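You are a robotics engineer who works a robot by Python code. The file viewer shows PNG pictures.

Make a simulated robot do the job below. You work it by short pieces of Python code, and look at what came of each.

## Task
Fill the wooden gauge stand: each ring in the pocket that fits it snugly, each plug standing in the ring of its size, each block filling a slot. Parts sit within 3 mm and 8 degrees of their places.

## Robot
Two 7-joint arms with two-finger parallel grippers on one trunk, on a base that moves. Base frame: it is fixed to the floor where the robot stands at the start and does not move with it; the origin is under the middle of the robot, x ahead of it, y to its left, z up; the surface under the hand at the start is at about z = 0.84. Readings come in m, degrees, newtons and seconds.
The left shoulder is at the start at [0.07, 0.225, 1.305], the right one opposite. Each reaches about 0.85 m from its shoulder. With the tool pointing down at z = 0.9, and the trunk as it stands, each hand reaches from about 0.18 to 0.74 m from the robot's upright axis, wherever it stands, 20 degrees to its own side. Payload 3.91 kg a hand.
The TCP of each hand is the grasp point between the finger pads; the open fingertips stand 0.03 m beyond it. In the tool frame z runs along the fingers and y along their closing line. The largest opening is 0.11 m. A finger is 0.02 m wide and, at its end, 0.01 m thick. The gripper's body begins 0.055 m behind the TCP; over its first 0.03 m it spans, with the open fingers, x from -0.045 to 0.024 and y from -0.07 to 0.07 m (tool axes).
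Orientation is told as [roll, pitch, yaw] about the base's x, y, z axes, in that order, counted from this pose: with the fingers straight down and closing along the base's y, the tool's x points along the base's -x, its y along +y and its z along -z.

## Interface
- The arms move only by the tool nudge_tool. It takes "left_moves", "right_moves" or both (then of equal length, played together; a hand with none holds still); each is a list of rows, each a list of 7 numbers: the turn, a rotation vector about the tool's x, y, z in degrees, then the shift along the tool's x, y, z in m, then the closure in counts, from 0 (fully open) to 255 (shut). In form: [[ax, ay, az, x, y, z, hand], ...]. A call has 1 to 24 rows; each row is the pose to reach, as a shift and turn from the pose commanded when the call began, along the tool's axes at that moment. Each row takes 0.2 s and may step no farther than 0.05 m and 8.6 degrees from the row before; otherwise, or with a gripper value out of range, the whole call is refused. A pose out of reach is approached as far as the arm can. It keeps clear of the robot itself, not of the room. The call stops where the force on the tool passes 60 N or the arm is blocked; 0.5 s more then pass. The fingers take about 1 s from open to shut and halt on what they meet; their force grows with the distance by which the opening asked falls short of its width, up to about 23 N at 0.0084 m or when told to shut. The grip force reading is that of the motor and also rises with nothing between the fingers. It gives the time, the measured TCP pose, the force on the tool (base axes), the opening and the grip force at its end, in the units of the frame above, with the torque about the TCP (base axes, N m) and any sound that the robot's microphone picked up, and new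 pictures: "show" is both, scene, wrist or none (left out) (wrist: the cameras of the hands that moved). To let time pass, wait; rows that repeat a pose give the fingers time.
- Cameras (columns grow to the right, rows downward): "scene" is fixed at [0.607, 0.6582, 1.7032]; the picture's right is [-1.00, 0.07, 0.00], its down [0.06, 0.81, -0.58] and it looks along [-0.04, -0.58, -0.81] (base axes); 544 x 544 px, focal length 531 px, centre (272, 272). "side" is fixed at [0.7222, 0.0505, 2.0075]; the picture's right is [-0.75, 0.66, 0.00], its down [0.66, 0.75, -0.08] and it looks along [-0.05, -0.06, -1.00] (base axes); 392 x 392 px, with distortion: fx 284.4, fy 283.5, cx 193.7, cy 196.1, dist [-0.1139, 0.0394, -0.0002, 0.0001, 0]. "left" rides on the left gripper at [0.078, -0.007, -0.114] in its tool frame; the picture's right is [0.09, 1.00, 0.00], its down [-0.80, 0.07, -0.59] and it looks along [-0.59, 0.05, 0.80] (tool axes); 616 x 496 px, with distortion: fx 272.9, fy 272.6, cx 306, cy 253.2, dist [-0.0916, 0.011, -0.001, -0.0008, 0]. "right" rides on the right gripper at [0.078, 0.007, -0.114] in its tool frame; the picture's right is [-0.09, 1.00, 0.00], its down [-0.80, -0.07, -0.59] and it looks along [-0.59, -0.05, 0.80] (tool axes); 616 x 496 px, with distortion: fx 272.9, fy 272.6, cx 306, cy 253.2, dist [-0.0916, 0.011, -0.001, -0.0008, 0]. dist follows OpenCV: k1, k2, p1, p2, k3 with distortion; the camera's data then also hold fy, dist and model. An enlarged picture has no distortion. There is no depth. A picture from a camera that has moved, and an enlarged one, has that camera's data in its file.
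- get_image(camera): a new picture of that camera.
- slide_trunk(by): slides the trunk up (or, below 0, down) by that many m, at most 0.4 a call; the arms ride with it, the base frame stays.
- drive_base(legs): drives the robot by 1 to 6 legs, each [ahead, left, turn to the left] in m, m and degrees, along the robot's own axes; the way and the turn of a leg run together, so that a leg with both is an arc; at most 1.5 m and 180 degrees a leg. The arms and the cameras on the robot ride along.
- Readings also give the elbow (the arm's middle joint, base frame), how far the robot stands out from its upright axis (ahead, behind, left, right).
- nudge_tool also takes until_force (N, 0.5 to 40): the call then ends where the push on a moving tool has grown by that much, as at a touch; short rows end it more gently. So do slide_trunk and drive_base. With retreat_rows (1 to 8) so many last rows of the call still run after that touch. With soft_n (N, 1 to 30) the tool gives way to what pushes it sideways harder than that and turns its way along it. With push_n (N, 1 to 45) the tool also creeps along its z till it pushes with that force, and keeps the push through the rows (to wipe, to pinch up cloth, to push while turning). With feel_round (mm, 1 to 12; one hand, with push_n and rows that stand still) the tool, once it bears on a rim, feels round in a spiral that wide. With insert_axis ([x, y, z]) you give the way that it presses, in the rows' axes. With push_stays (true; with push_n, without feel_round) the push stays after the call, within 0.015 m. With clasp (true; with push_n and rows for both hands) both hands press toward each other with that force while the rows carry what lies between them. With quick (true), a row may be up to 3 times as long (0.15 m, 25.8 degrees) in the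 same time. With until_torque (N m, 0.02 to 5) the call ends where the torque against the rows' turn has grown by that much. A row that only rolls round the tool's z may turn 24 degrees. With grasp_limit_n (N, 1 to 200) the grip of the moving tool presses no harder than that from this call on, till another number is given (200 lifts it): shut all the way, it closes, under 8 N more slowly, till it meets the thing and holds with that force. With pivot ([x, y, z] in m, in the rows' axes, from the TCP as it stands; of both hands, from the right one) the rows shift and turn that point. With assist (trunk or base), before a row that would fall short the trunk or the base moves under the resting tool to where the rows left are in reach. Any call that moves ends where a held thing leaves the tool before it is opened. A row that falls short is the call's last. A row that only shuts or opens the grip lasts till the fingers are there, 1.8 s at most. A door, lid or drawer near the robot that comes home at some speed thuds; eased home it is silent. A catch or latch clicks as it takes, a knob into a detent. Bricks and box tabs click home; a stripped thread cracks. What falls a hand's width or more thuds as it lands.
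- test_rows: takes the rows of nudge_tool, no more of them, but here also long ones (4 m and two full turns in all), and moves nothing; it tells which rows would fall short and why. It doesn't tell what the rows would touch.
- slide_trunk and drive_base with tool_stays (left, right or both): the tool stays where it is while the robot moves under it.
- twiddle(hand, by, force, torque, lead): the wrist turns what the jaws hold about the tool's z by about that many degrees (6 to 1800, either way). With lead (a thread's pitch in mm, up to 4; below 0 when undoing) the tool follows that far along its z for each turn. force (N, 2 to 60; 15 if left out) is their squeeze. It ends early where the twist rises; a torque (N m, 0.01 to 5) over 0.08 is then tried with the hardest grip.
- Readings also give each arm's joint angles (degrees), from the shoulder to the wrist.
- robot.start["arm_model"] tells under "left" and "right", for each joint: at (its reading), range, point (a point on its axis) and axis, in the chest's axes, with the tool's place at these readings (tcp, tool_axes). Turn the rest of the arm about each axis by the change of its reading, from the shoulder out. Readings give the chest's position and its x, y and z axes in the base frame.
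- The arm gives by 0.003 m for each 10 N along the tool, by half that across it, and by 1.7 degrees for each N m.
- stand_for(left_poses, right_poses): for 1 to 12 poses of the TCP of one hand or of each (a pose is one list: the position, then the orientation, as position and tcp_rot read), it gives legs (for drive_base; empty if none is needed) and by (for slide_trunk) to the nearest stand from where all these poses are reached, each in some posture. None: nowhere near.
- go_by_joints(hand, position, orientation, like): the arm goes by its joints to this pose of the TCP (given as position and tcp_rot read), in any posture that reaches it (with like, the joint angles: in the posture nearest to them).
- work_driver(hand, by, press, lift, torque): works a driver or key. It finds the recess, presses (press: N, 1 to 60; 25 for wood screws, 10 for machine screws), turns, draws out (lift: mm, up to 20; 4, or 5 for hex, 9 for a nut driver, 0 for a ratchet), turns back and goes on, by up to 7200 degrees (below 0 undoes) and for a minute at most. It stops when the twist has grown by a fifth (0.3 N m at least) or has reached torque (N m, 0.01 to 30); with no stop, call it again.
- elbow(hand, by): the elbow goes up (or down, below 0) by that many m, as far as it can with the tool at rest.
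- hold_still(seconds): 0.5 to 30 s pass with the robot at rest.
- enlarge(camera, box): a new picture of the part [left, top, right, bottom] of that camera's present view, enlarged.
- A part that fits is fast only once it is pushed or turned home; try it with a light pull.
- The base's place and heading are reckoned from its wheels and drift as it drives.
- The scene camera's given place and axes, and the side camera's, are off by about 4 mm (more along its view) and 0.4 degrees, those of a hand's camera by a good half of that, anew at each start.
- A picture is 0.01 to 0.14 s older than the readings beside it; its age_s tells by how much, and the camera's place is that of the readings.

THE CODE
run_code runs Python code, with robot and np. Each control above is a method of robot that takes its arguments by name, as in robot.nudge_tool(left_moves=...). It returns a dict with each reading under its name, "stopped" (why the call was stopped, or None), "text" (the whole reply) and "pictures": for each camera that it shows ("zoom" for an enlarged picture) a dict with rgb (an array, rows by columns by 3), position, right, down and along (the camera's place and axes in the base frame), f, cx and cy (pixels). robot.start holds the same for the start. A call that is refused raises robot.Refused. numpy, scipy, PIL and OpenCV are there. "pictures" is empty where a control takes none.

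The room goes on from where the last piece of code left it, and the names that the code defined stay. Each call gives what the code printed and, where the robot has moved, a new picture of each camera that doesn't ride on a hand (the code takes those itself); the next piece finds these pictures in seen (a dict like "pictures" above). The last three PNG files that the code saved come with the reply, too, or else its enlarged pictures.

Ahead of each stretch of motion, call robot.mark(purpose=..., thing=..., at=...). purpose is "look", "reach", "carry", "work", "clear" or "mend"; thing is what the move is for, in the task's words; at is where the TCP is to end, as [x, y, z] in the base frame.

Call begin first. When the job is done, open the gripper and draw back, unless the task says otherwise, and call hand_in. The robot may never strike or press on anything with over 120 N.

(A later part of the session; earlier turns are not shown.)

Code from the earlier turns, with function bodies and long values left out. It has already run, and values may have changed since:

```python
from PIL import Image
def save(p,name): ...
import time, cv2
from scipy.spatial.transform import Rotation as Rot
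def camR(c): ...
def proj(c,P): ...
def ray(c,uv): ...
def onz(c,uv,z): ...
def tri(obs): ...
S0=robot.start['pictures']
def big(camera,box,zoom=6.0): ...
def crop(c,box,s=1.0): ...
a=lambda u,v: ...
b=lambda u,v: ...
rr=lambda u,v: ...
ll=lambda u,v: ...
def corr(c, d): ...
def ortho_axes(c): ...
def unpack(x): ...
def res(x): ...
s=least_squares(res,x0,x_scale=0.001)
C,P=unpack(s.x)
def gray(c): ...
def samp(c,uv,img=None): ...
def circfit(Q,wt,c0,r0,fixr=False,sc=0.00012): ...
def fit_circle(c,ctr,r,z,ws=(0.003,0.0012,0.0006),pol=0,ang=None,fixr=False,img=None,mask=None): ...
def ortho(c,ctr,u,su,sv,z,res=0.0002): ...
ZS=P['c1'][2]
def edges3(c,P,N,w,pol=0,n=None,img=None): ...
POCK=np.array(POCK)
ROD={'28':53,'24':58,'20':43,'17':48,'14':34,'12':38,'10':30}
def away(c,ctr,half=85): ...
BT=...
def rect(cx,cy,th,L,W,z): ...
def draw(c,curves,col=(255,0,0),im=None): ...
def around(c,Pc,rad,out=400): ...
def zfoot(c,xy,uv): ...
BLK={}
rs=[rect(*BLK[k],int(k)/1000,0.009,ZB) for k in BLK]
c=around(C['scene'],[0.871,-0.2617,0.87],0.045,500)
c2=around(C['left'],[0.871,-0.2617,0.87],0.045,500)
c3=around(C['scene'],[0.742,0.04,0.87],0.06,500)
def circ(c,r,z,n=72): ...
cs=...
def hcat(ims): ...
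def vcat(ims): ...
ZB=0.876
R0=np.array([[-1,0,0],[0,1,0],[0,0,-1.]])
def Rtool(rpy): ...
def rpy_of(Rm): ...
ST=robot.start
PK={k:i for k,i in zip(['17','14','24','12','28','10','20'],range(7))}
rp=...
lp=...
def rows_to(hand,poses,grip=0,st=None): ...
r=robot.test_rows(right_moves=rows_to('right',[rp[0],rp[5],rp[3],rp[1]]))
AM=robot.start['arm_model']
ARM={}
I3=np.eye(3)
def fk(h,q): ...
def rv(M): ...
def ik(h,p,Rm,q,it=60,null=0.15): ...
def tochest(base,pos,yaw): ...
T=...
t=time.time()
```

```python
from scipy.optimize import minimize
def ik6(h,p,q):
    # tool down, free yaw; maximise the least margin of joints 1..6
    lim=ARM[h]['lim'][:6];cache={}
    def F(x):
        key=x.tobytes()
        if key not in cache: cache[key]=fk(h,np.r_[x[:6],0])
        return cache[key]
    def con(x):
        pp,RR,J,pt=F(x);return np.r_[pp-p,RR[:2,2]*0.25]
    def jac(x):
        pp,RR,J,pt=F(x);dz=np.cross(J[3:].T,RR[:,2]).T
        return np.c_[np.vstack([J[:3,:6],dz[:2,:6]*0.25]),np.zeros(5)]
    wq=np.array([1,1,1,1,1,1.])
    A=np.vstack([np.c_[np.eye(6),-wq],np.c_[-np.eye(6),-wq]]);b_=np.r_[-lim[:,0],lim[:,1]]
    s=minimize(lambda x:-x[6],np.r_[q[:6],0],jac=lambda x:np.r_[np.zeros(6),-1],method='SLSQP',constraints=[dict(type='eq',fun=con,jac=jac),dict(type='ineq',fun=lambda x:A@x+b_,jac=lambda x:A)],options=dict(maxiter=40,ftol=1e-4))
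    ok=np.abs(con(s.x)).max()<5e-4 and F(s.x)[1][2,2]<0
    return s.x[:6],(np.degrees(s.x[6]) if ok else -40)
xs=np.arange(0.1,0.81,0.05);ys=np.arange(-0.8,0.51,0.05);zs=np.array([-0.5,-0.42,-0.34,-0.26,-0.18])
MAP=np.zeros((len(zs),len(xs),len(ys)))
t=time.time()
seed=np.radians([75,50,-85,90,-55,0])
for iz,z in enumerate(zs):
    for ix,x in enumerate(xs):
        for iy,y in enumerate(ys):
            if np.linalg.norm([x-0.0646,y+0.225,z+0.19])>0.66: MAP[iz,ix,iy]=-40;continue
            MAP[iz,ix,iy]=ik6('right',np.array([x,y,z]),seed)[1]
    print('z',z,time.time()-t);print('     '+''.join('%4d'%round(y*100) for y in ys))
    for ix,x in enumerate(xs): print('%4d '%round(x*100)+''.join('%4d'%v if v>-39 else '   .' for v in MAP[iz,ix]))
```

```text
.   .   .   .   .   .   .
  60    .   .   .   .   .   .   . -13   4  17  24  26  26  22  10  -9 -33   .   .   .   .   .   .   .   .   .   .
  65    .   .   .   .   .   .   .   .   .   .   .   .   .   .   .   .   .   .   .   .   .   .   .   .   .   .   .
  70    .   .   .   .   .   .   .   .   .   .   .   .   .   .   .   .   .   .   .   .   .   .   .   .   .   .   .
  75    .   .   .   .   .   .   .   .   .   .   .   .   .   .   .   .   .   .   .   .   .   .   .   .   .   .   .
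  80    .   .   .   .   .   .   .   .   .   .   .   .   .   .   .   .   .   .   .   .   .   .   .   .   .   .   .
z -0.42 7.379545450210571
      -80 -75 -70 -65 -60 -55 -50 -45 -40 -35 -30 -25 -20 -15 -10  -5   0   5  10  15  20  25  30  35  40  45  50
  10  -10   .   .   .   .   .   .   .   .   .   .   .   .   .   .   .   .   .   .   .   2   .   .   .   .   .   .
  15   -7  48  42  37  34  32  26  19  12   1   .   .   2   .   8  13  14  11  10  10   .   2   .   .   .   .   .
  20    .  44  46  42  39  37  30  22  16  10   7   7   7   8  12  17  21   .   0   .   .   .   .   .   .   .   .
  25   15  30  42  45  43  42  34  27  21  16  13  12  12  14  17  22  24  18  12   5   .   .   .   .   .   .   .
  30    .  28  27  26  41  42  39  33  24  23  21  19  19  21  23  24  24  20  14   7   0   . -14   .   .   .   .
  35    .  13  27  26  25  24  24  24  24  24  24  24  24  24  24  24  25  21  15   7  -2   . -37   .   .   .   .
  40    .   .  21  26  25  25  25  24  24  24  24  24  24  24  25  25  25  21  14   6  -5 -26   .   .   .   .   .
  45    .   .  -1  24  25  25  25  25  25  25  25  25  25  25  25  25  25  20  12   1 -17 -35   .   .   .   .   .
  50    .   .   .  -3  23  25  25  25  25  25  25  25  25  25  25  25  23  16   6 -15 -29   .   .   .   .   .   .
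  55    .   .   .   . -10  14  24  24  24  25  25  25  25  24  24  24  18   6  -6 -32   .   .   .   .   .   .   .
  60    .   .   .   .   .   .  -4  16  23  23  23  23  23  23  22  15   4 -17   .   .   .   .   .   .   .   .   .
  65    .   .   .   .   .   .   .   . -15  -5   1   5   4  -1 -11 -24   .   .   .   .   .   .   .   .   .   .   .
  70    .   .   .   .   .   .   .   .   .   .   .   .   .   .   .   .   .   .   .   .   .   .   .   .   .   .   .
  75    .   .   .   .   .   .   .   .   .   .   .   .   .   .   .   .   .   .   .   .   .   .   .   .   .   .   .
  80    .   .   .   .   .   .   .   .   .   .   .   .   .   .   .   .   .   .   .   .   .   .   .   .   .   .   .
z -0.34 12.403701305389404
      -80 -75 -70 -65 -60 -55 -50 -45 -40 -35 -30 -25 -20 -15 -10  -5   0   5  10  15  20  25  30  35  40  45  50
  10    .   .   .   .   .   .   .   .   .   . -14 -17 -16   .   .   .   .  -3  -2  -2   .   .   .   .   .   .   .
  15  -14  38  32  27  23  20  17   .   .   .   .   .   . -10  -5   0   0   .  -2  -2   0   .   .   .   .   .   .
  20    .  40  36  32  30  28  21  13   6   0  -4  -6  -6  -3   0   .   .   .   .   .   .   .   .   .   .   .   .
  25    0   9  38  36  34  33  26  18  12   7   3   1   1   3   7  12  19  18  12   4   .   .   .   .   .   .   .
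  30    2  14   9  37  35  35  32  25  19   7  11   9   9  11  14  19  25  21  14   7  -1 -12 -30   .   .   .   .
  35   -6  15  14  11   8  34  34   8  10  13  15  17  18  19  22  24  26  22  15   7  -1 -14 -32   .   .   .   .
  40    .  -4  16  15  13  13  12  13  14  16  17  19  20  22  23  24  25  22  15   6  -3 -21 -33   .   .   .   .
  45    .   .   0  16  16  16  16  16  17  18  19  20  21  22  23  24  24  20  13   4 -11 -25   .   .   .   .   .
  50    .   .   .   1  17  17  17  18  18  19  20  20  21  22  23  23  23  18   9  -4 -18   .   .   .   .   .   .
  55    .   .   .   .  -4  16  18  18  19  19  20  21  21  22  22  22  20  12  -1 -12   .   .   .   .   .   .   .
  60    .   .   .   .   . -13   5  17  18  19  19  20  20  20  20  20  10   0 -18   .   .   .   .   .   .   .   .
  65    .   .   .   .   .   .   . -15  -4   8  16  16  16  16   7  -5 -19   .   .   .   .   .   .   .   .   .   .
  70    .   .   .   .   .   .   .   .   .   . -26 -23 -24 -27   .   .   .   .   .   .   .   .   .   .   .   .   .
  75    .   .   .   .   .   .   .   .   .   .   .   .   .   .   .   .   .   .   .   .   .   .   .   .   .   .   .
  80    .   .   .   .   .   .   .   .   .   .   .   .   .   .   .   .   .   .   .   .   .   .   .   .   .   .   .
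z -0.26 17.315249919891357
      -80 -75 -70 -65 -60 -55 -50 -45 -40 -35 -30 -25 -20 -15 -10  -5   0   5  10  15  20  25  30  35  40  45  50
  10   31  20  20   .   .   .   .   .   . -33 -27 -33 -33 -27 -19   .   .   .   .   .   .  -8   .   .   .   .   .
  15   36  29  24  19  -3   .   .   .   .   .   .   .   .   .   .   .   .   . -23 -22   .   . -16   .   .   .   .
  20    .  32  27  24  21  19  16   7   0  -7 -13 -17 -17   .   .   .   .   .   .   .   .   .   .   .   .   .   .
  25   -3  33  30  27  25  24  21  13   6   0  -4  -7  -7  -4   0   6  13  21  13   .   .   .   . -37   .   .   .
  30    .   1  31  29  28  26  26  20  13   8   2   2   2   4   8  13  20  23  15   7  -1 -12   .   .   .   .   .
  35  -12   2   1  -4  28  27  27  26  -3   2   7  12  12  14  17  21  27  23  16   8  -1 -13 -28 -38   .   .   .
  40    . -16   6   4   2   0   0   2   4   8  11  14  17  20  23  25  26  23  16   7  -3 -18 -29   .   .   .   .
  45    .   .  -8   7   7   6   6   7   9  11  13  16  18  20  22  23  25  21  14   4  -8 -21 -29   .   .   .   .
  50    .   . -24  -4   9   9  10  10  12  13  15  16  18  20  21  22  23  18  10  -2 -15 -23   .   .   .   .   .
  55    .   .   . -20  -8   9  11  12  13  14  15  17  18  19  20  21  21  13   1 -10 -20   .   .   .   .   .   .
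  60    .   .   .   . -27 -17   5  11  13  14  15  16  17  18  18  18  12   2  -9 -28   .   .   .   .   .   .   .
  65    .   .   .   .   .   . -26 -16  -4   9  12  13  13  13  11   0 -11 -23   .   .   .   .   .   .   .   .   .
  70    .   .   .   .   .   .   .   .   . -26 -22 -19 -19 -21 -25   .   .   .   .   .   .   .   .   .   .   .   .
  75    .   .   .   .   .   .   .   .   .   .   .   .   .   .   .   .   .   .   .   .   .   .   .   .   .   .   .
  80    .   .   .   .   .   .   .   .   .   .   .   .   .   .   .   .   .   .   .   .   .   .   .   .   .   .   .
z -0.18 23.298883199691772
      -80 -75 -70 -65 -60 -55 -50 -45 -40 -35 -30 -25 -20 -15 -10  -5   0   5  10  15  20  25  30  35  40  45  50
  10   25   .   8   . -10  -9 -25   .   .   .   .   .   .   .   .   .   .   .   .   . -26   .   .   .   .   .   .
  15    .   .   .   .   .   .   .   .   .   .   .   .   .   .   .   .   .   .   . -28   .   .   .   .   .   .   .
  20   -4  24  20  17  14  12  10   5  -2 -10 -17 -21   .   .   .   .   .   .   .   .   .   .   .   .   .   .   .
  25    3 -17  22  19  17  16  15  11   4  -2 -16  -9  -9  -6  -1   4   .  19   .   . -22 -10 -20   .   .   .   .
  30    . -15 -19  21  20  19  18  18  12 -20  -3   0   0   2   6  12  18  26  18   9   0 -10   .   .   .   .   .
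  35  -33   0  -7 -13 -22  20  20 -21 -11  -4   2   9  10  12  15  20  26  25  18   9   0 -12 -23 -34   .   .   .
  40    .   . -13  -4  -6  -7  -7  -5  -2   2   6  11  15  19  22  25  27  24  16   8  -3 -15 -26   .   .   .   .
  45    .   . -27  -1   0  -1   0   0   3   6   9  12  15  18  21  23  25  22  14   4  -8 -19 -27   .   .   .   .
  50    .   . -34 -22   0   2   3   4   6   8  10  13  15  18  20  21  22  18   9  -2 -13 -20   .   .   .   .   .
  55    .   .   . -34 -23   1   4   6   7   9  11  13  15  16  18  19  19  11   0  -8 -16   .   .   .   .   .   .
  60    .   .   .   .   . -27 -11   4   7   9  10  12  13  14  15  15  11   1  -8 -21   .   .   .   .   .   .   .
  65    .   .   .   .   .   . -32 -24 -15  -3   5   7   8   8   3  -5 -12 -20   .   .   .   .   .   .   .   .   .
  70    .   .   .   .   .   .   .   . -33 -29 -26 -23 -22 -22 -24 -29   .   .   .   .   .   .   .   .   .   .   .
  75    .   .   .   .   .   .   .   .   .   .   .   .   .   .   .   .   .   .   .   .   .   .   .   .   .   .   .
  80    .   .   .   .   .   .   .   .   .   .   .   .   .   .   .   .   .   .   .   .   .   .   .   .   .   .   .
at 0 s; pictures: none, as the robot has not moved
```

```python
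for x in (0.85,0.95,1.05,1.15,1.3):
    r=robot.stand_for(right_poses=[[x,-0.15,0.9,0,0,0]]);print(x,r['legs'],r['by'])
ZT=0.838
print('edge',[onz(C['side'],uv,ZT).round(3) for uv in[(420,73),(680,298),(1000,575),(1430,950)]])
sc0=corr(S0['scene'],s.x[:6]) if False else None
for zz in (0.15,0.2,0.25,0.3):
    print(zz,[onz(C['side'],uv,zz).round(3)[:2].tolist() for uv in[(1206,375),(1322,497),(1412,419),(1402,552),(1160,290),(1220,722),(972,465)]],[onz(S0['scene'],uv,zz).round(3)[:2].tolist() for uv in[(474,362),(487,388),(508,420),(469,306)]])
a1=big('side',[215,0,392,200],4);save(a1,'a.png')
a2=big('scene',[370,0,544,480],2.2);save(a2,'b.png')
```

```text
0.85 [[0.3, 0.075, 0.0]] 0.0
0.95 [[0.375, 0.0, 0.0]] -0.1
1.05 [[0.45, -0.15, 0.0], [0.0, 0.0, 15.0]] -0.1
1.15 [[0.375, -0.15, 0.0], [0.0, 0.0, 60.0]] -0.2
1.3 None None
edge [array([ 0.479, -0.574,  0.838]), array([ 0.447, -0.328,  0.838]), array([ 0.409, -0.032,  0.838]), array([0.36 , 0.355, 0.838])]
0.15 [[-0.1, -0.099], [-0.104, 0.088], [-0.239, 0.089], [-0.128, 0.192], [-0.127, -0.205], [0.152, 0.2], [0.166, -0.194]] [[-0.096, -0.052], [-0.111, 0.039], [-0.142, 0.143], [-0.142, -0.26]]
0.2 [[-0.078, -0.095], [-0.081, 0.087], [-0.213, 0.088], [-0.106, 0.188], [-0.104, -0.198], [0.167, 0.196], [0.181, -0.187]] [[-0.074, -0.029], [-0.087, 0.059], [-0.118, 0.16], [-0.118, -0.231]]
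0.25 [[-0.056, -0.091], [-0.059, 0.086], [-0.188, 0.087], [-0.083, 0.185], [-0.081, -0.191], [0.182, 0.192], [0.196, -0.181]] [[-0.051, -0.006], [-0.064, 0.079], [-0.093, 0.177], [-0.094, -0.201]]
0.3 [[-0.033, -0.087], [-0.037, 0.085], [-0.162, 0.086], [-0.06, 0.181], [-0.058, -0.184], [0.198, 0.188], [0.211, -0.174]] [[-0.029, 0.017], [-0.041, 0.098], [-0.069, 0.193], [-0.07, -0.172]]
at 0 s; pictures: scene, side, a.png, b.png
```

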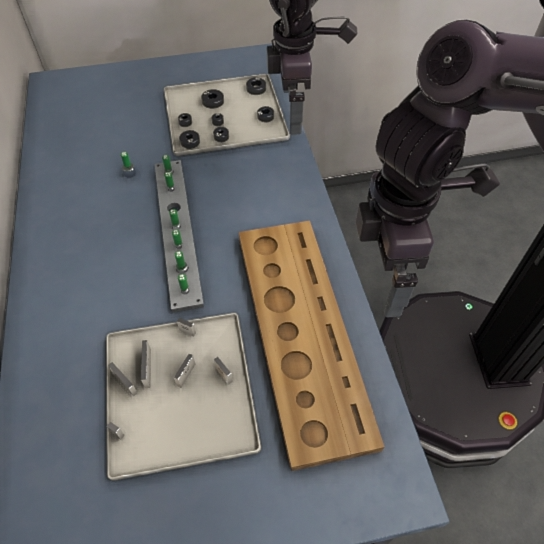

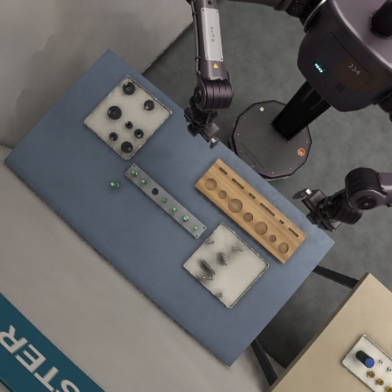

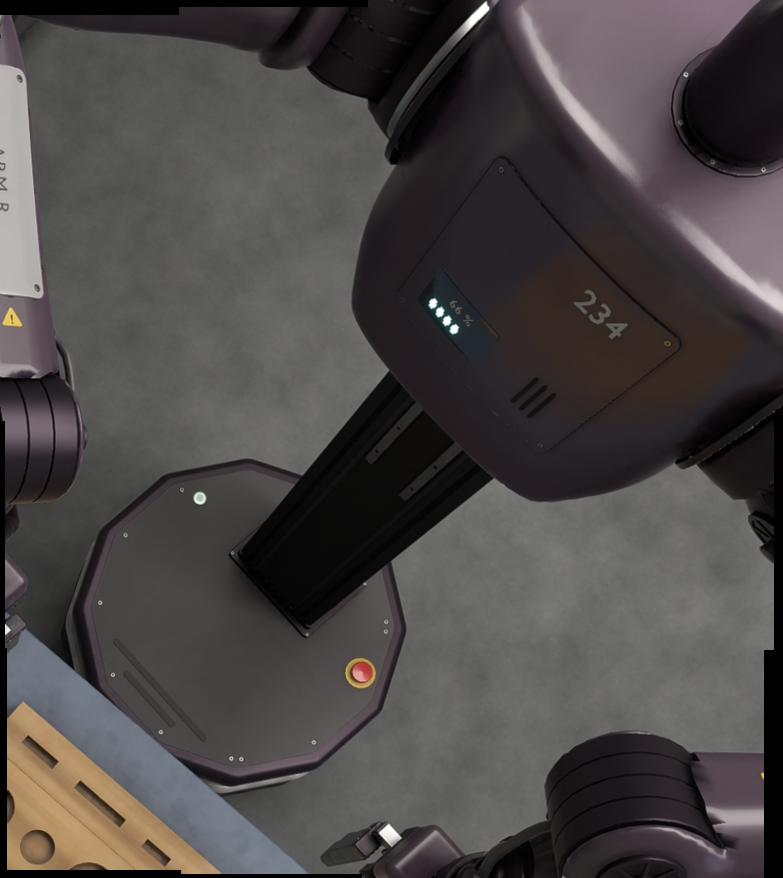

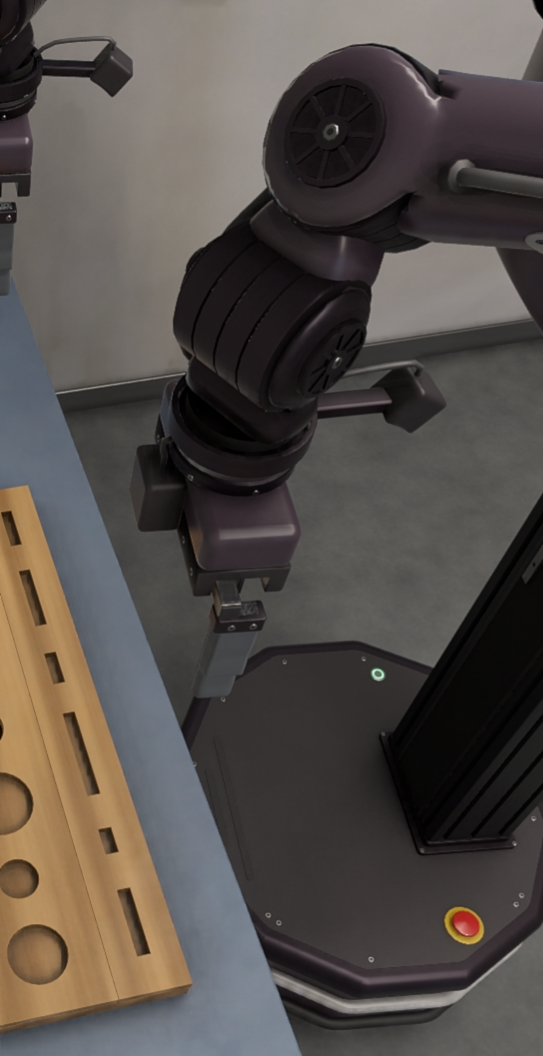

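```python
for q in ([-0.5,-0.15,0.9,0,0,0],[-1.0,-0.15,0.9,0,0,0],[0.0,1.2,0.9,0,0,0],[1.2,-0.15,1.1,0,0,0]):
    r=robot.stand_for(right_poses=[q]);print(q,r['legs'],r['by'])
from scipy.interpolate import RegularGridInterpolator
from scipy.ndimage import grey_closing
# refine map with neighbour seeds
t=time.time()
zs2=np.array([-0.48,-0.42,-0.36,-0.30]);xs2=np.arange(0.05,0.71,0.04);ys2=np.arange(-0.84,0.29,0.04)
MAP2=np.full((len(zs2),len(xs2),len(ys2)),-40.)
seeds=[np.radians([75,50,-85,90,-55,0]),np.radians([30,110,-60,100,-55,20]),np.radians([100,0,-105,100,-60,10])]
for iz,z in enumerate(zs2):
    for ix,x in enumerate(xs2):
        for iy,y in enumerate(ys2):
            if np.linalg.norm([x-0.0646,y+0.225,z+0.19])>0.66: continue
            MAP2[iz,ix,iy]=max(ik6('right',np.array([x,y,z]),sd)[1] for sd in ([seeds[0],seeds[1]] if y<-0.2 else [seeds[0],seeds[2]]))
    print(time.time()-t)
MI=RegularGridInterpolator((zs2,xs2,ys2),MAP2,bounds_error=False,fill_value=-40)
```

```text
[-0.5, -0.15, 0.9, 0, 0, 0] [[-0.15, 0.0, 0.0]] 0.0
[-1.0, -0.15, 0.9, 0, 0, 0] [[-0.6, 0.0, 0.0]] 0.0
[0.0, 1.2, 0.9, 0, 0, 0] [[-0.225, 1.05, 0.0]] 0.0
[1.2, -0.15, 1.1, 0, 0, 0] [[0.375, -0.15, 0.0], [0.0, 0.0, 60.0]] 0.0
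11.464011192321777
23.24191927909851
32.08014154434204
39.01553678512573
at 0 s; pictures: scene, side
```

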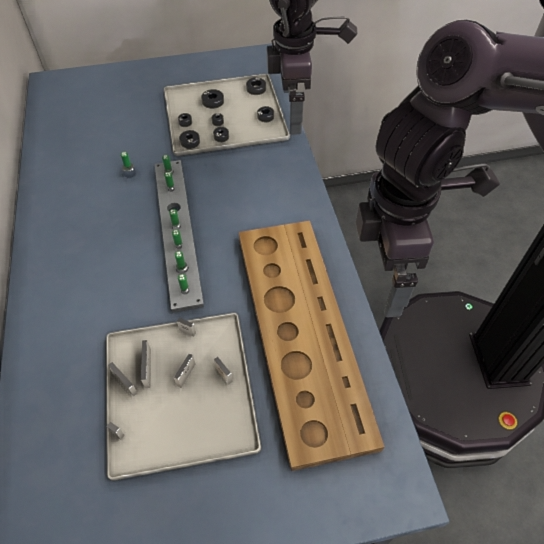

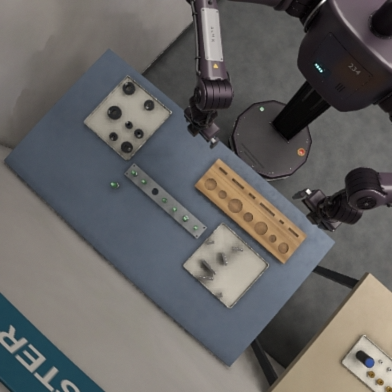

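```python
U_=(P['c3']-P['c2']+P['c4']-P['c1']);U_/=np.linalg.norm(U_);V_=np.cross(U_,[0,0,1.]);SC=(P['c1']+P['c2']+P['c3']+P['c4'])/4
SYAW=np.degrees(np.arctan2(U_[1],U_[0]));print(SYAW,V_)
SLOT={}
for k,(a_,b_) in zip(['40','60','30','75','20','50'],[(130,244),(325,495),(576,662),(743,955),(1035,1094),(1174,1317)]):
    SLOT[k]=(P['c1']+P['c3'])/2+U_*((a_+b_)/2*0.00036-0.26)+V_*(133.5*0.00036-0.095)
print({k:v.round(4) for k,v in SLOT.items()})
def marg(h,base,pts):
    bx,by,bh,cz=base;c_,s_=np.cos(np.radians(bh)),np.sin(np.radians(bh));d=np.array(pts)-[bx,by,cz]
    x=c_*d[:,0]+s_*d[:,1]-0.0056;y=-s_*d[:,0]+c_*d[:,1]
    return MI(np.c_[np.clip(d[:,2],-0.48,-0.30),x,y if h=='right' else -y])-100*np.maximum(0,-0.48-d[:,2])
def colclear(base):
    bx,by,bh,cz=base;c_,s_=np.cos(np.radians(bh)),np.sin(np.radians(bh))
    return min(-(np.array([bx+c_*x-s_*y-0.409,by+s_*x+c_*y+0.032])@V_[:2]) for x,y in[(-0.06,0.09),(-0.06,-0.09),(-0.2,0.09),(-0.2,-0.09)])
ks=list(ROD)
ringsP=[[*P['r'+k][:2],z] for k in ks for z in(.881,.95)]
pockP=[[*POCK[i][:2],z] for i in range(7) for z in(.893,.96)]
plugP=[[*P['p'+k][:2],z] for k in ks for z in(.9,.96)]
blkP=[[*BLK[k][:2],z] for k in BLK for z in(.89,.95)]
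slotP=[[*SLOT[k][:2],z] for k in BLK for z in(.9,.95)]
def search(req,n=6):
    out=[]
    for bh in range(-45,61,5):
      for cz in (1.2,1.25,1.304,1.35):
        for bx in np.arange(0.1,0.46,0.025):
            for by in np.arange(-0.25,0.41,0.025):
                base=(bx,by,bh,cz)
                if colclear(base)<0.08: continue
                out.append((min(marg(h,base,p).min() for h,p in req),base))
    out.sort(key=lambda v:-v[0])
    for m,b_ in out[:n]: print('  ',round(m,1),np.round(b_,3),round(colclear(b_),3))
    return out
print('R rings+plugs');o1=search([('right',ringsP+pockP+plugP)])
print('L blocks');o2=search([('left',blkP+slotP)])
print('R blocks');o3=search([('right',blkP+slotP)])
print('R all');o4=search([('right',blkP+slotP+ringsP+pockP+plugP)])
print('R rings, L blocks');o5=search([('right',ringsP+pockP+plugP),('left',blkP+slotP)])
print('R plugs blocks');o6=search([('right',blkP+slotP+pockP+plugP)])
```

```text
97.47240743137793 [ 0.99150761  0.13004872 -0.        ]
{'40': array([ 0.5002, -0.0156,  0.8616]), '60': array([0.4897, 0.064 , 0.8616]), '30': array([0.48  , 0.1386, 0.8616]), '75': array([0.4692, 0.2207, 0.8616]), '20': array([0.4591, 0.2976, 0.8616]), '50': array([0.4506, 0.3622, 0.8616])}
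R rings+plugs
   15.8 [ 0.175  0.125 25.     1.35 ] 0.242
   13.6 [ 0.175  0.15  20.     1.304] 0.247
   13.0 [ 0.15   0.125 25.     1.304] 0.266
   12.7 [ 0.15   0.1   25.     1.304] 0.27
   12.4 [ 0.2    0.175 15.     1.304] 0.228
   12.2 [ 0.175  0.1   25.     1.304] 0.245
L blocks
   11.2 [  0.1     0.125 -25.      1.35 ] 0.288
   11.1 [  0.125   0.05  -20.      1.35 ] 0.283
   10.9 [  0.1    0.1  -25.     1.35] 0.292
   10.7 [  0.15  -0.   -15.     1.35] 0.274
   10.6 [  0.15    0.025 -15.      1.35 ] 0.27
   10.5 [  0.1     0.075 -30.      1.35 ] 0.285
R blocks
   10.6 [ 0.1   0.4  30.    1.35] 0.271
   9.5 [ 0.1    0.325 35.     1.35 ] 0.272
   9.1 [ 0.125  0.4   25.     1.35 ] 0.256
   8.9 [ 0.15   0.375 20.     1.35 ] 0.243
   8.5 [ 0.1   0.35 35.    1.35] 0.268
   8.5 [ 0.1    0.375 35.     1.35 ] 0.265
R all
   -1.7 [ 0.275  0.2   15.     1.35 ] 0.15
   -4.1 [ 0.3   0.2  10.    1.35] 0.134
   -4.2 [ 0.325  0.2   10.     1.35 ] 0.109
   -4.8 [ 0.225  0.2   20.     1.304] 0.191
   -5.0 [0.275 0.225 5.    1.304] 0.156
   -5.2 [0.325 0.225 0.    1.35 ] 0.098
R rings, L blocks
   -1.6 [ 0.25   0.1   15.     1.304] 0.188
   -1.6 [0.2  0.15 5.   1.2 ] 0.24
   -1.7 [ 0.225  0.125 10.     1.25 ] 0.218
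   -1.7 [ 0.225  0.125 10.     1.2  ] 0.218
   -1.8 [ 0.25   0.075 20.     1.2  ] 0.183
   -1.8 [ 0.275  0.075 20.     1.304] 0.158
R plugs blocks
   2.4 [ 0.225  0.225 20.     1.35 ] 0.188
   1.3 [ 0.25  0.25 15.    1.35] 0.169
   1.1 [ 0.175  0.175 35.     1.35 ] 0.217
   1.0 [ 0.275  0.25  10.     1.35 ] 0.152
   0.7 [ 3.00e-01 -5.00e-02  5.50e+01  1.35e+00] 0.085
   0.4 [ 0.15   0.125 50.     1.35 ] 0.22
at 0 s; pictures: none, as the robot has not moved
```

```python
def asif(base,q):
    bx,by,bh,cz=base;Rz=Rot.from_euler('z',bh,degrees=True).as_matrix()
    p=Rz.T@(np.array(q[:3])-[bx,by,0]);return [p[0],p[1],p[2]+1.304-cz,0,0,q[3]-bh]
LP=[0.33,0.45,1.15,0,0,0]
def tst(base,seq,hand='right',other=LP):
    rows=rows_to(hand,[asif(base,q) for q in seq]);oh='left' if hand=='right' else 'right'
    o=rows_to(oh,[other]*len(seq))
    r=robot.test_rows(**{hand+'_moves':rows,oh+'_moves':o});return r['text'].split('; no clear')[0][:230]
def pp(a_,za,b_,zb,ya,yb,h=0.06):
    return [[*a_[:2],za+h,ya],[*a_[:2],za,ya],[*a_[:2],za+h,ya],[*b_[:2],zb+h,yb],[*b_[:2],zb,yb],[*b_[:2],zb+h,yb]]
t=time.time()
for base in [(0.2,0.125,25,1.304),(0.2,0.15,20,1.304),(0.22,0.16,18,1.304),(0.18,0.12,25,1.304)]:
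    print(base,[round(marg('right',base,p).min()) for p in(ringsP,pockP,plugP)])
    print(' ',tst(base,pp(P['r28'],.881,POCK[4],.893,70,70)+pp(P['r20'],.881,POCK[6],.893,70,70)))
    print(' ',tst(base,pp(P['r14'],.881,POCK[1],.893,70,70)+pp(P['r24'],.881,POCK[2],.893,70,70)))
    print(' ',tst(base,pp(P['p28'],.9,POCK[4],.916,70,70)+pp(P['p20'],.9,POCK[6],.916,70,70)+pp(P['p17'],.9,POCK[0],.916,70,70)))
print(time.time()-t)
print(onz(C['side'],(0,0),0.84),onz(S0['side'],(372,272),0.84),onz(S0['side'],(272,390),0.84))
```

```text
(0.2, 0.125, 25, 1.304) [-40, 7, 17]
  right hand would fall short: row 1, 2, 3, 4 (row 1: joint 3, 5 at its end (1 is at the shoulder); short by 0.526 m and 30.0 degrees; another posture of the arm reaches the last pose; with assist the robot looks for a place from wh
  right hand would fall short: row 1 (row 1: joint 3, 5 at its end (1 is at the shoulder); short by 0.299 m and 20.0 degrees; another posture of the arm reaches the last pose; with assist the robot looks for a place from which the r
  every row is in reach
(0.2, 0.15, 20, 1.304) [25, 10, 15]
  right hand would fall short: row 1, 2, 3, 4 (row 1: joint 3, 5 at its end (1 is at the shoulder); short by 0.495 m and 32.0 degrees; another posture of the arm reaches the last pose; with assist the robot looks for a place from wh
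  every row is in reach
  every row is in reach
(0.22, 0.16, 18, 1.304) [24, 7, 14]
  right hand would fall short: row 1, 2, 3, 4 (row 1: joint 3, 5 at its end (1 is at the shoulder); short by 0.492 m and 34.0 degrees; another posture of the arm reaches the last pose; with assist the robot looks for a place from wh
  every row is in reach
  every row is in reach
(0.18, 0.12, 25, 1.304) [24, 11, 15]
  right hand would fall short: row 1, 2, 3, 4 (row 1: joint 3, 5 at its end (1 is at the shoulder); short by 0.515 m and 29.0 degrees; another posture of the arm reaches the last pose; with assist the robot looks for a place from wh
  every row is in reach
  every row is in reach
5.916467189788818
[ 0.67050809 -0.81079548  0.84      ] [0.3061071  0.71910975 0.84      ] [0.94736101 0.79419125 0.84      ]
at 0 s; pictures: scene, side
```

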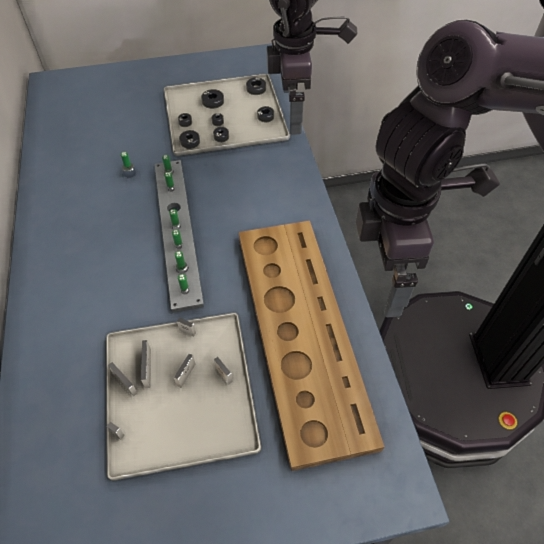

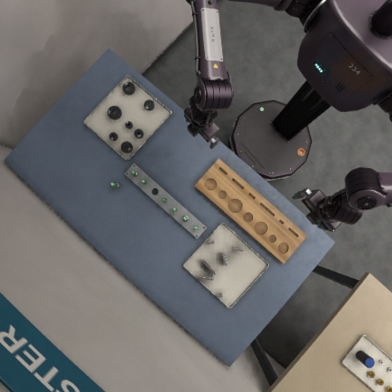

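```python
def tst(base,seq,hand='right',other=LP):
    rows=rows_to(hand,[asif(base,q) for q in seq]);oh='left' if hand=='right' else 'right'
    o=rows_to(oh,[other]*len(seq))
    r=robot.test_rows(**{hand+'_moves':rows,oh+'_moves':o});return r['text'].split(' degrees;')[0].replace('(1 is at the shoulder)','').replace('hand would fall short','')[:200]
for base in [(0.2,0.15,20,1.304),(0.22,0.16,18,1.304),(0.25,0.17,15,1.304),(0.25,0.2,10,1.304),(0.2,0.15,20,1.36),(0.25,0.17,15,1.36)]:
    print(base,[round(marg('right',base,p).min()) for p in(ringsP,pockP,plugP)])
    pre=pp(P['r17'],.881,POCK[0],.893,70,70)
    for k in ('28','20','24','14'):
        print('  ',k,tst(base,pre+pp(P['r'+k],.881,POCK[PK[k]],.893,70,70)+[[*P['r10'][:2],.93,70]]))
```

```text
(0.2, 0.15, 20, 1.304) [25, 10, 15]
   28 every row is in reach
   20 every row is in reach
   24 every row is in reach
   14 every row is in reach
(0.22, 0.16, 18, 1.304) [24, 7, 14]
   28 every row is in reach
   20 every row is in reach
   24 every row is in reach
   14 every row is in reach
(0.25, 0.17, 15, 1.304) [23, 4, 15]
   28 every row is in reach
   20 right : row 10, 11 (row 10: joint 3, 4, 5 at its end ; short by 0.459 m and 0.0
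   24 every row is in reach
   14 every row is in reach
(0.25, 0.2, 10, 1.304) [17, 7, 16]
   28 every row is in reach
   20 every row is in reach
   24 every row is in reach
   14 every row is in reach
(0.2, 0.15, 20, 1.36) [-3, 14, 16]
   28 every row is in reach
   20 every row is in reach
   24 every row is in reach
   14 every row is in reach
(0.25, 0.17, 15, 1.36) [25, 10, 22]
   28 every row is in reach
   20 every row is in reach
   24 every row is in reach
   14 every row is in reach
at 0 s; pictures: scene, side
```

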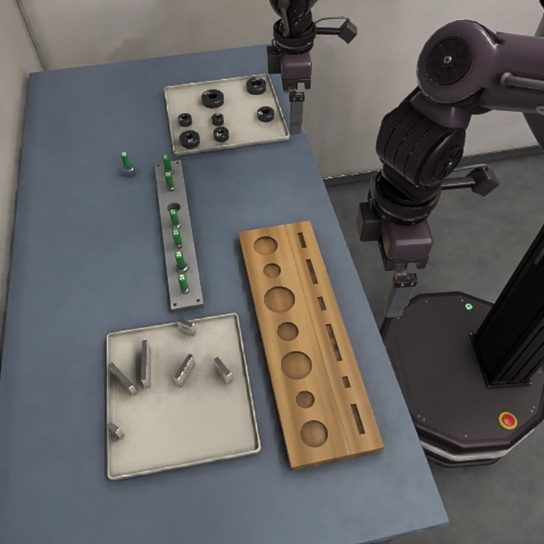

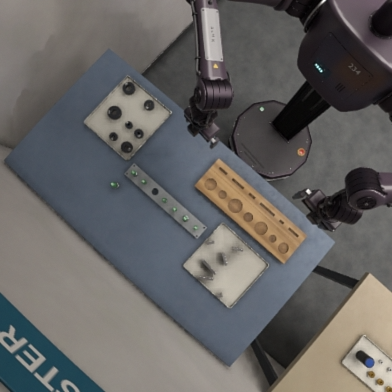

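```python
def zscan(c,fun,zs_):
    v=np.array([samp(c,proj(c,fun(z))).mean() for z in zs_]);g=np.gradient(v);return v,g
zz=np.arange(0.846,0.864,0.0002)
for cn,i in[('right',2),('right',4),('left',0),('scene',2),('scene',0)]:
    th=away(C[cn],POCK[i],35);fun=lambda z:np.c_[POCK[i,0]+POCK[i,2]*np.cos(th),POCK[i,1]+POCK[i,2]*np.sin(th),z+0*th]
    v,g=zscan(C[cn],fun,zz);print(cn,i,'floor',zz[:60][g[:60].argmin()].round(4),zz[:60][g[:60].argmax()].round(4),'top',zz[g.argmax()].round(4))
cs=[circ(p,p[2],0.8536) for p in POCK]+[rect(*SLOT[k][:2],np.radians(SYAW),int(k)/1000+0.0012,0.0102,0.8536) for k in SLOT]
c=around(C['right'],[0.53,0.1,0.86],0.1,700)
TR=np.array([onz(C['side'],uv,0.849) for uv in[(337,76),(612,316),(343,610),(65,366)]]);print(TR.round(3))
c2=around(C['scene'],[0.54,-0.36,0.85],0.06,700)
Image.fromarray(hcat([draw(c,cs),draw(c2,[TR,TR-[0,0,0.011],circ(P['r20'],0.0215,0.861),circ(P['r20'],0.0215,0.841)])])).save('a.png')
RXY={'28':(562.5,-550.2),'24':(677.2,-506.1),'20':(545.5,-433.3),'17':(733.7,-354.2),'14':(746.4,-427.1),'12':(658.1,-365.7),'10':(665.7,-422.4)}
RXY={k:np.array(v)/1000 for k,v in RXY.items()}
def fingerpts(ctr,yaw,gap,th=0.012):
    Rm=Rtool([0,0,yaw]);o=[]
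    for sg in(-1,1):
        for x in np.linspace(-.01,.01,5):
            for y in (gap/2,gap/2+th/2,gap/2+th): o.append(np.asarray(ctr[:2])+(Rm@[x,sg*y,0])[:2])
    return np.array(o)
for k in ROD:
    o=[]
    for yaw in (30,45,60,75,90,105):
        F=fingerpts(RXY[k],yaw,ROD[k]/1000+0.014)
        d=min(np.linalg.norm(F-RXY[j],axis=1).min()-ROD[j]/2000 for j in ROD if j!=k)
        w=min(cv2.pointPolygonTest((TR[:,:2]*1000).astype(np.float32),tuple((f*1000).tolist()),True) for f in F)-4
        o.append('%d:%3d/%3d'%(yaw,d*1000,w))
    print(k,o)
```

```text
right 2 floor 0.8544 0.8576 top 0.8622
right 4 floor 0.8542 0.8552 top 0.862
left 0 floor 0.854 0.8562 top 0.8616
scene 2 floor 0.8544 0.8578 top 0.862
scene 0 floor 0.8542 0.8574 top 0.8618
[[ 0.527 -0.605  0.849]
 [ 0.494 -0.346  0.849]
 [ 0.769 -0.31   0.849]
 [ 0.804 -0.568  0.849]]
28 ['30: 51/  0', '45: 56/  2', '60: 62/ -4', '75: 53/ -7', '90: 48/ -8', '105: 47/ -8']
24 ['30: 22/ 26', '45: 30/ 30', '60: 41/ 37', '75: 52/ 46', '90: 48/ 58', '105: 45/ 58']
20 ['30: 50/ 11', '45: 54/  3', '60: 62/ -2', '75: 64/ -5', '90: 64/ -5', '105: 64/ -5']
17 ['30: 13/ -8', '45: 19/ -4', '60: 22/ -3', '75: 15/ -6', '90: 13/ -6', '105: 14/ -6']
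14 ['30: 12/ 11', '45: 16/  4', '60: 24/  0', '75: 28/ -2', '90: 29/ -2', '105: 28/ -2']
12 ['30:  3/ -1', '45: 10/  0', '60: 19/  5', '75: 14/ 13', '90: 13/ 22', '105: 14/ 22']
10 ['30:  3/ 59', '45:  8/ 61', '60: 16/ 65', '75: 23/ 72', '90: 29/ 78', '105: 28/ 78']
at 0 s; pictures: a.png
```

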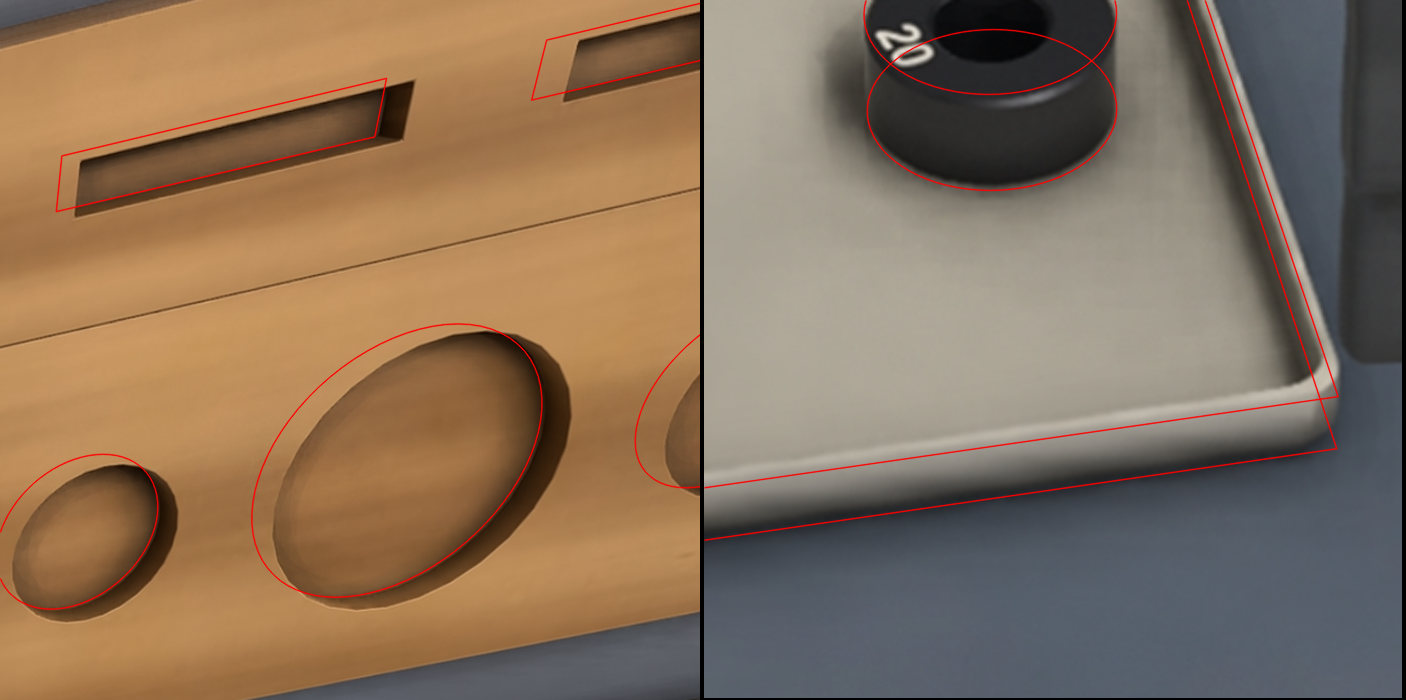

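```python
def arc_leg(dx,dy,dth):
    a_=np.radians(dth);k=np.sinc(a_/2/np.pi);c_,s_=np.cos(-a_/2),np.sin(-a_/2)
    return [float((c_*dx-s_*dy)/k),float((s_*dx+c_*dy)/k),float(dth)]
leg=arc_leg(0.207,0.155,19.2);print(leg)
robot.mark(purpose='reach',thing='rings',at=[0.743,0.18,1.106])
ST=robot.drive_base(legs=[leg]);print(ST['text'])
```

```text
[0.2310297898230781, 0.1188636288714092, 19.2]
clock: 2.8
left_position: [0.538, 0.5506, 1.1647]
left_tcp_rot: [-0.2, 0.2, 18.5]
left_ft_force: [1.0, -0.2, 0.1]
left_wrist_torque: [0.0, 0.01, 0.01]
left_finger_gap: 0.11
left_grasp_force: 0.1
left_joint angles: [-27.5, 136.3, 34.2, 115.6, -67.9, 34.1, 147.2]
left_elbow: [0.2516, 0.6216, 1.494]
right_position: [0.7408, 0.1797, 1.1067]
right_tcp_rot: [-0.2, 0.3, 18.6]
right_ft_force: [-0.1, 0.3, -0.6]
right_wrist_torque: [-0.02, -0.03, 0.02]
right_finger_gap: 0.1102
right_grasp_force: 0.0
right_joint angles: [110.9, 31.9, -106.7, 92.8, -83.8, 17.2, 149.3]
right_elbow: [0.6286, -0.0858, 1.3929]
trunk travel left (down, up): [-0.8, 0.14]
robot x, y, heading: [0.2084, 0.1565, 18.6]
stands out: [0.565, 0.265, 0.506, 0.441]
chest position: [0.2154, 0.1603, 1.3037]
chest axes: [[0.9479, 0.3186, -0.0046], [-0.3186, 0.9479, -0.0008], [0.0041, 0.0022, 1.0]]
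at 3 s; pictures: scene, side
```

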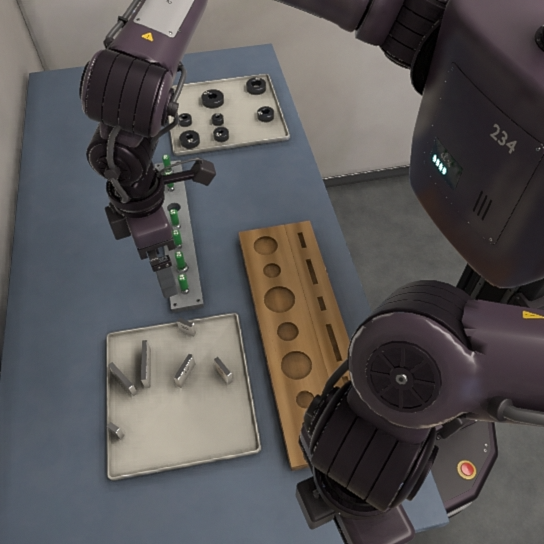

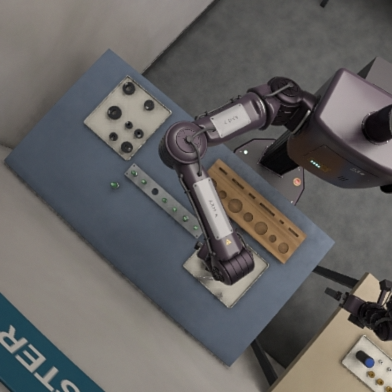

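```python
B1={}
pl=robot.get_image(camera='left')['pictures']['left'];pr=robot.get_image(camera='right')['pictures']['right']
Image.fromarray(hcat([np.asarray(pl['rgb']).astype(np.uint8),np.asarray(pr['rgb']).astype(np.uint8)])).save('a.png')
B1['left']=ortho_axes(big('left',[0,20,330,290],3.5));B1['right']=ortho_axes(big('right',[0,0,616,290],3.5))
STAND_CURVES=[circ(p,p[2],ZS) for p in POCK]+[rect(*SLOT[k][:2],np.radians(SYAW),int(k)/1000+0.0012,0.0102,ZS) for k in SLOT]+[np.array([P[k] for k in('c1','c2','c3','c4')])]
OTHER=[rect(*BLK[k],int(k)/1000,0.009,ZB) for k in BLK]+[circ(P['p'+k],0.008,0.898) for k in ROD]+[circ(P['s%d'%i],0.0035,0.8522) for i in(1,2,3,4)]
def sc_to(c,w): 
    H,W=c['rgb'].shape[:2];return crop(c,[0,0,W,H],min(1,w/W))
Image.fromarray(draw(sc_to(B1['left'],1300),STAND_CURVES+OTHER)).save('b.png');Image.fromarray(draw(sc_to(B1['right'],1500),STAND_CURVES+OTHER)).save('c.png')
```

```text
at 3 s; pictures: a.png, b.png, c.png
```

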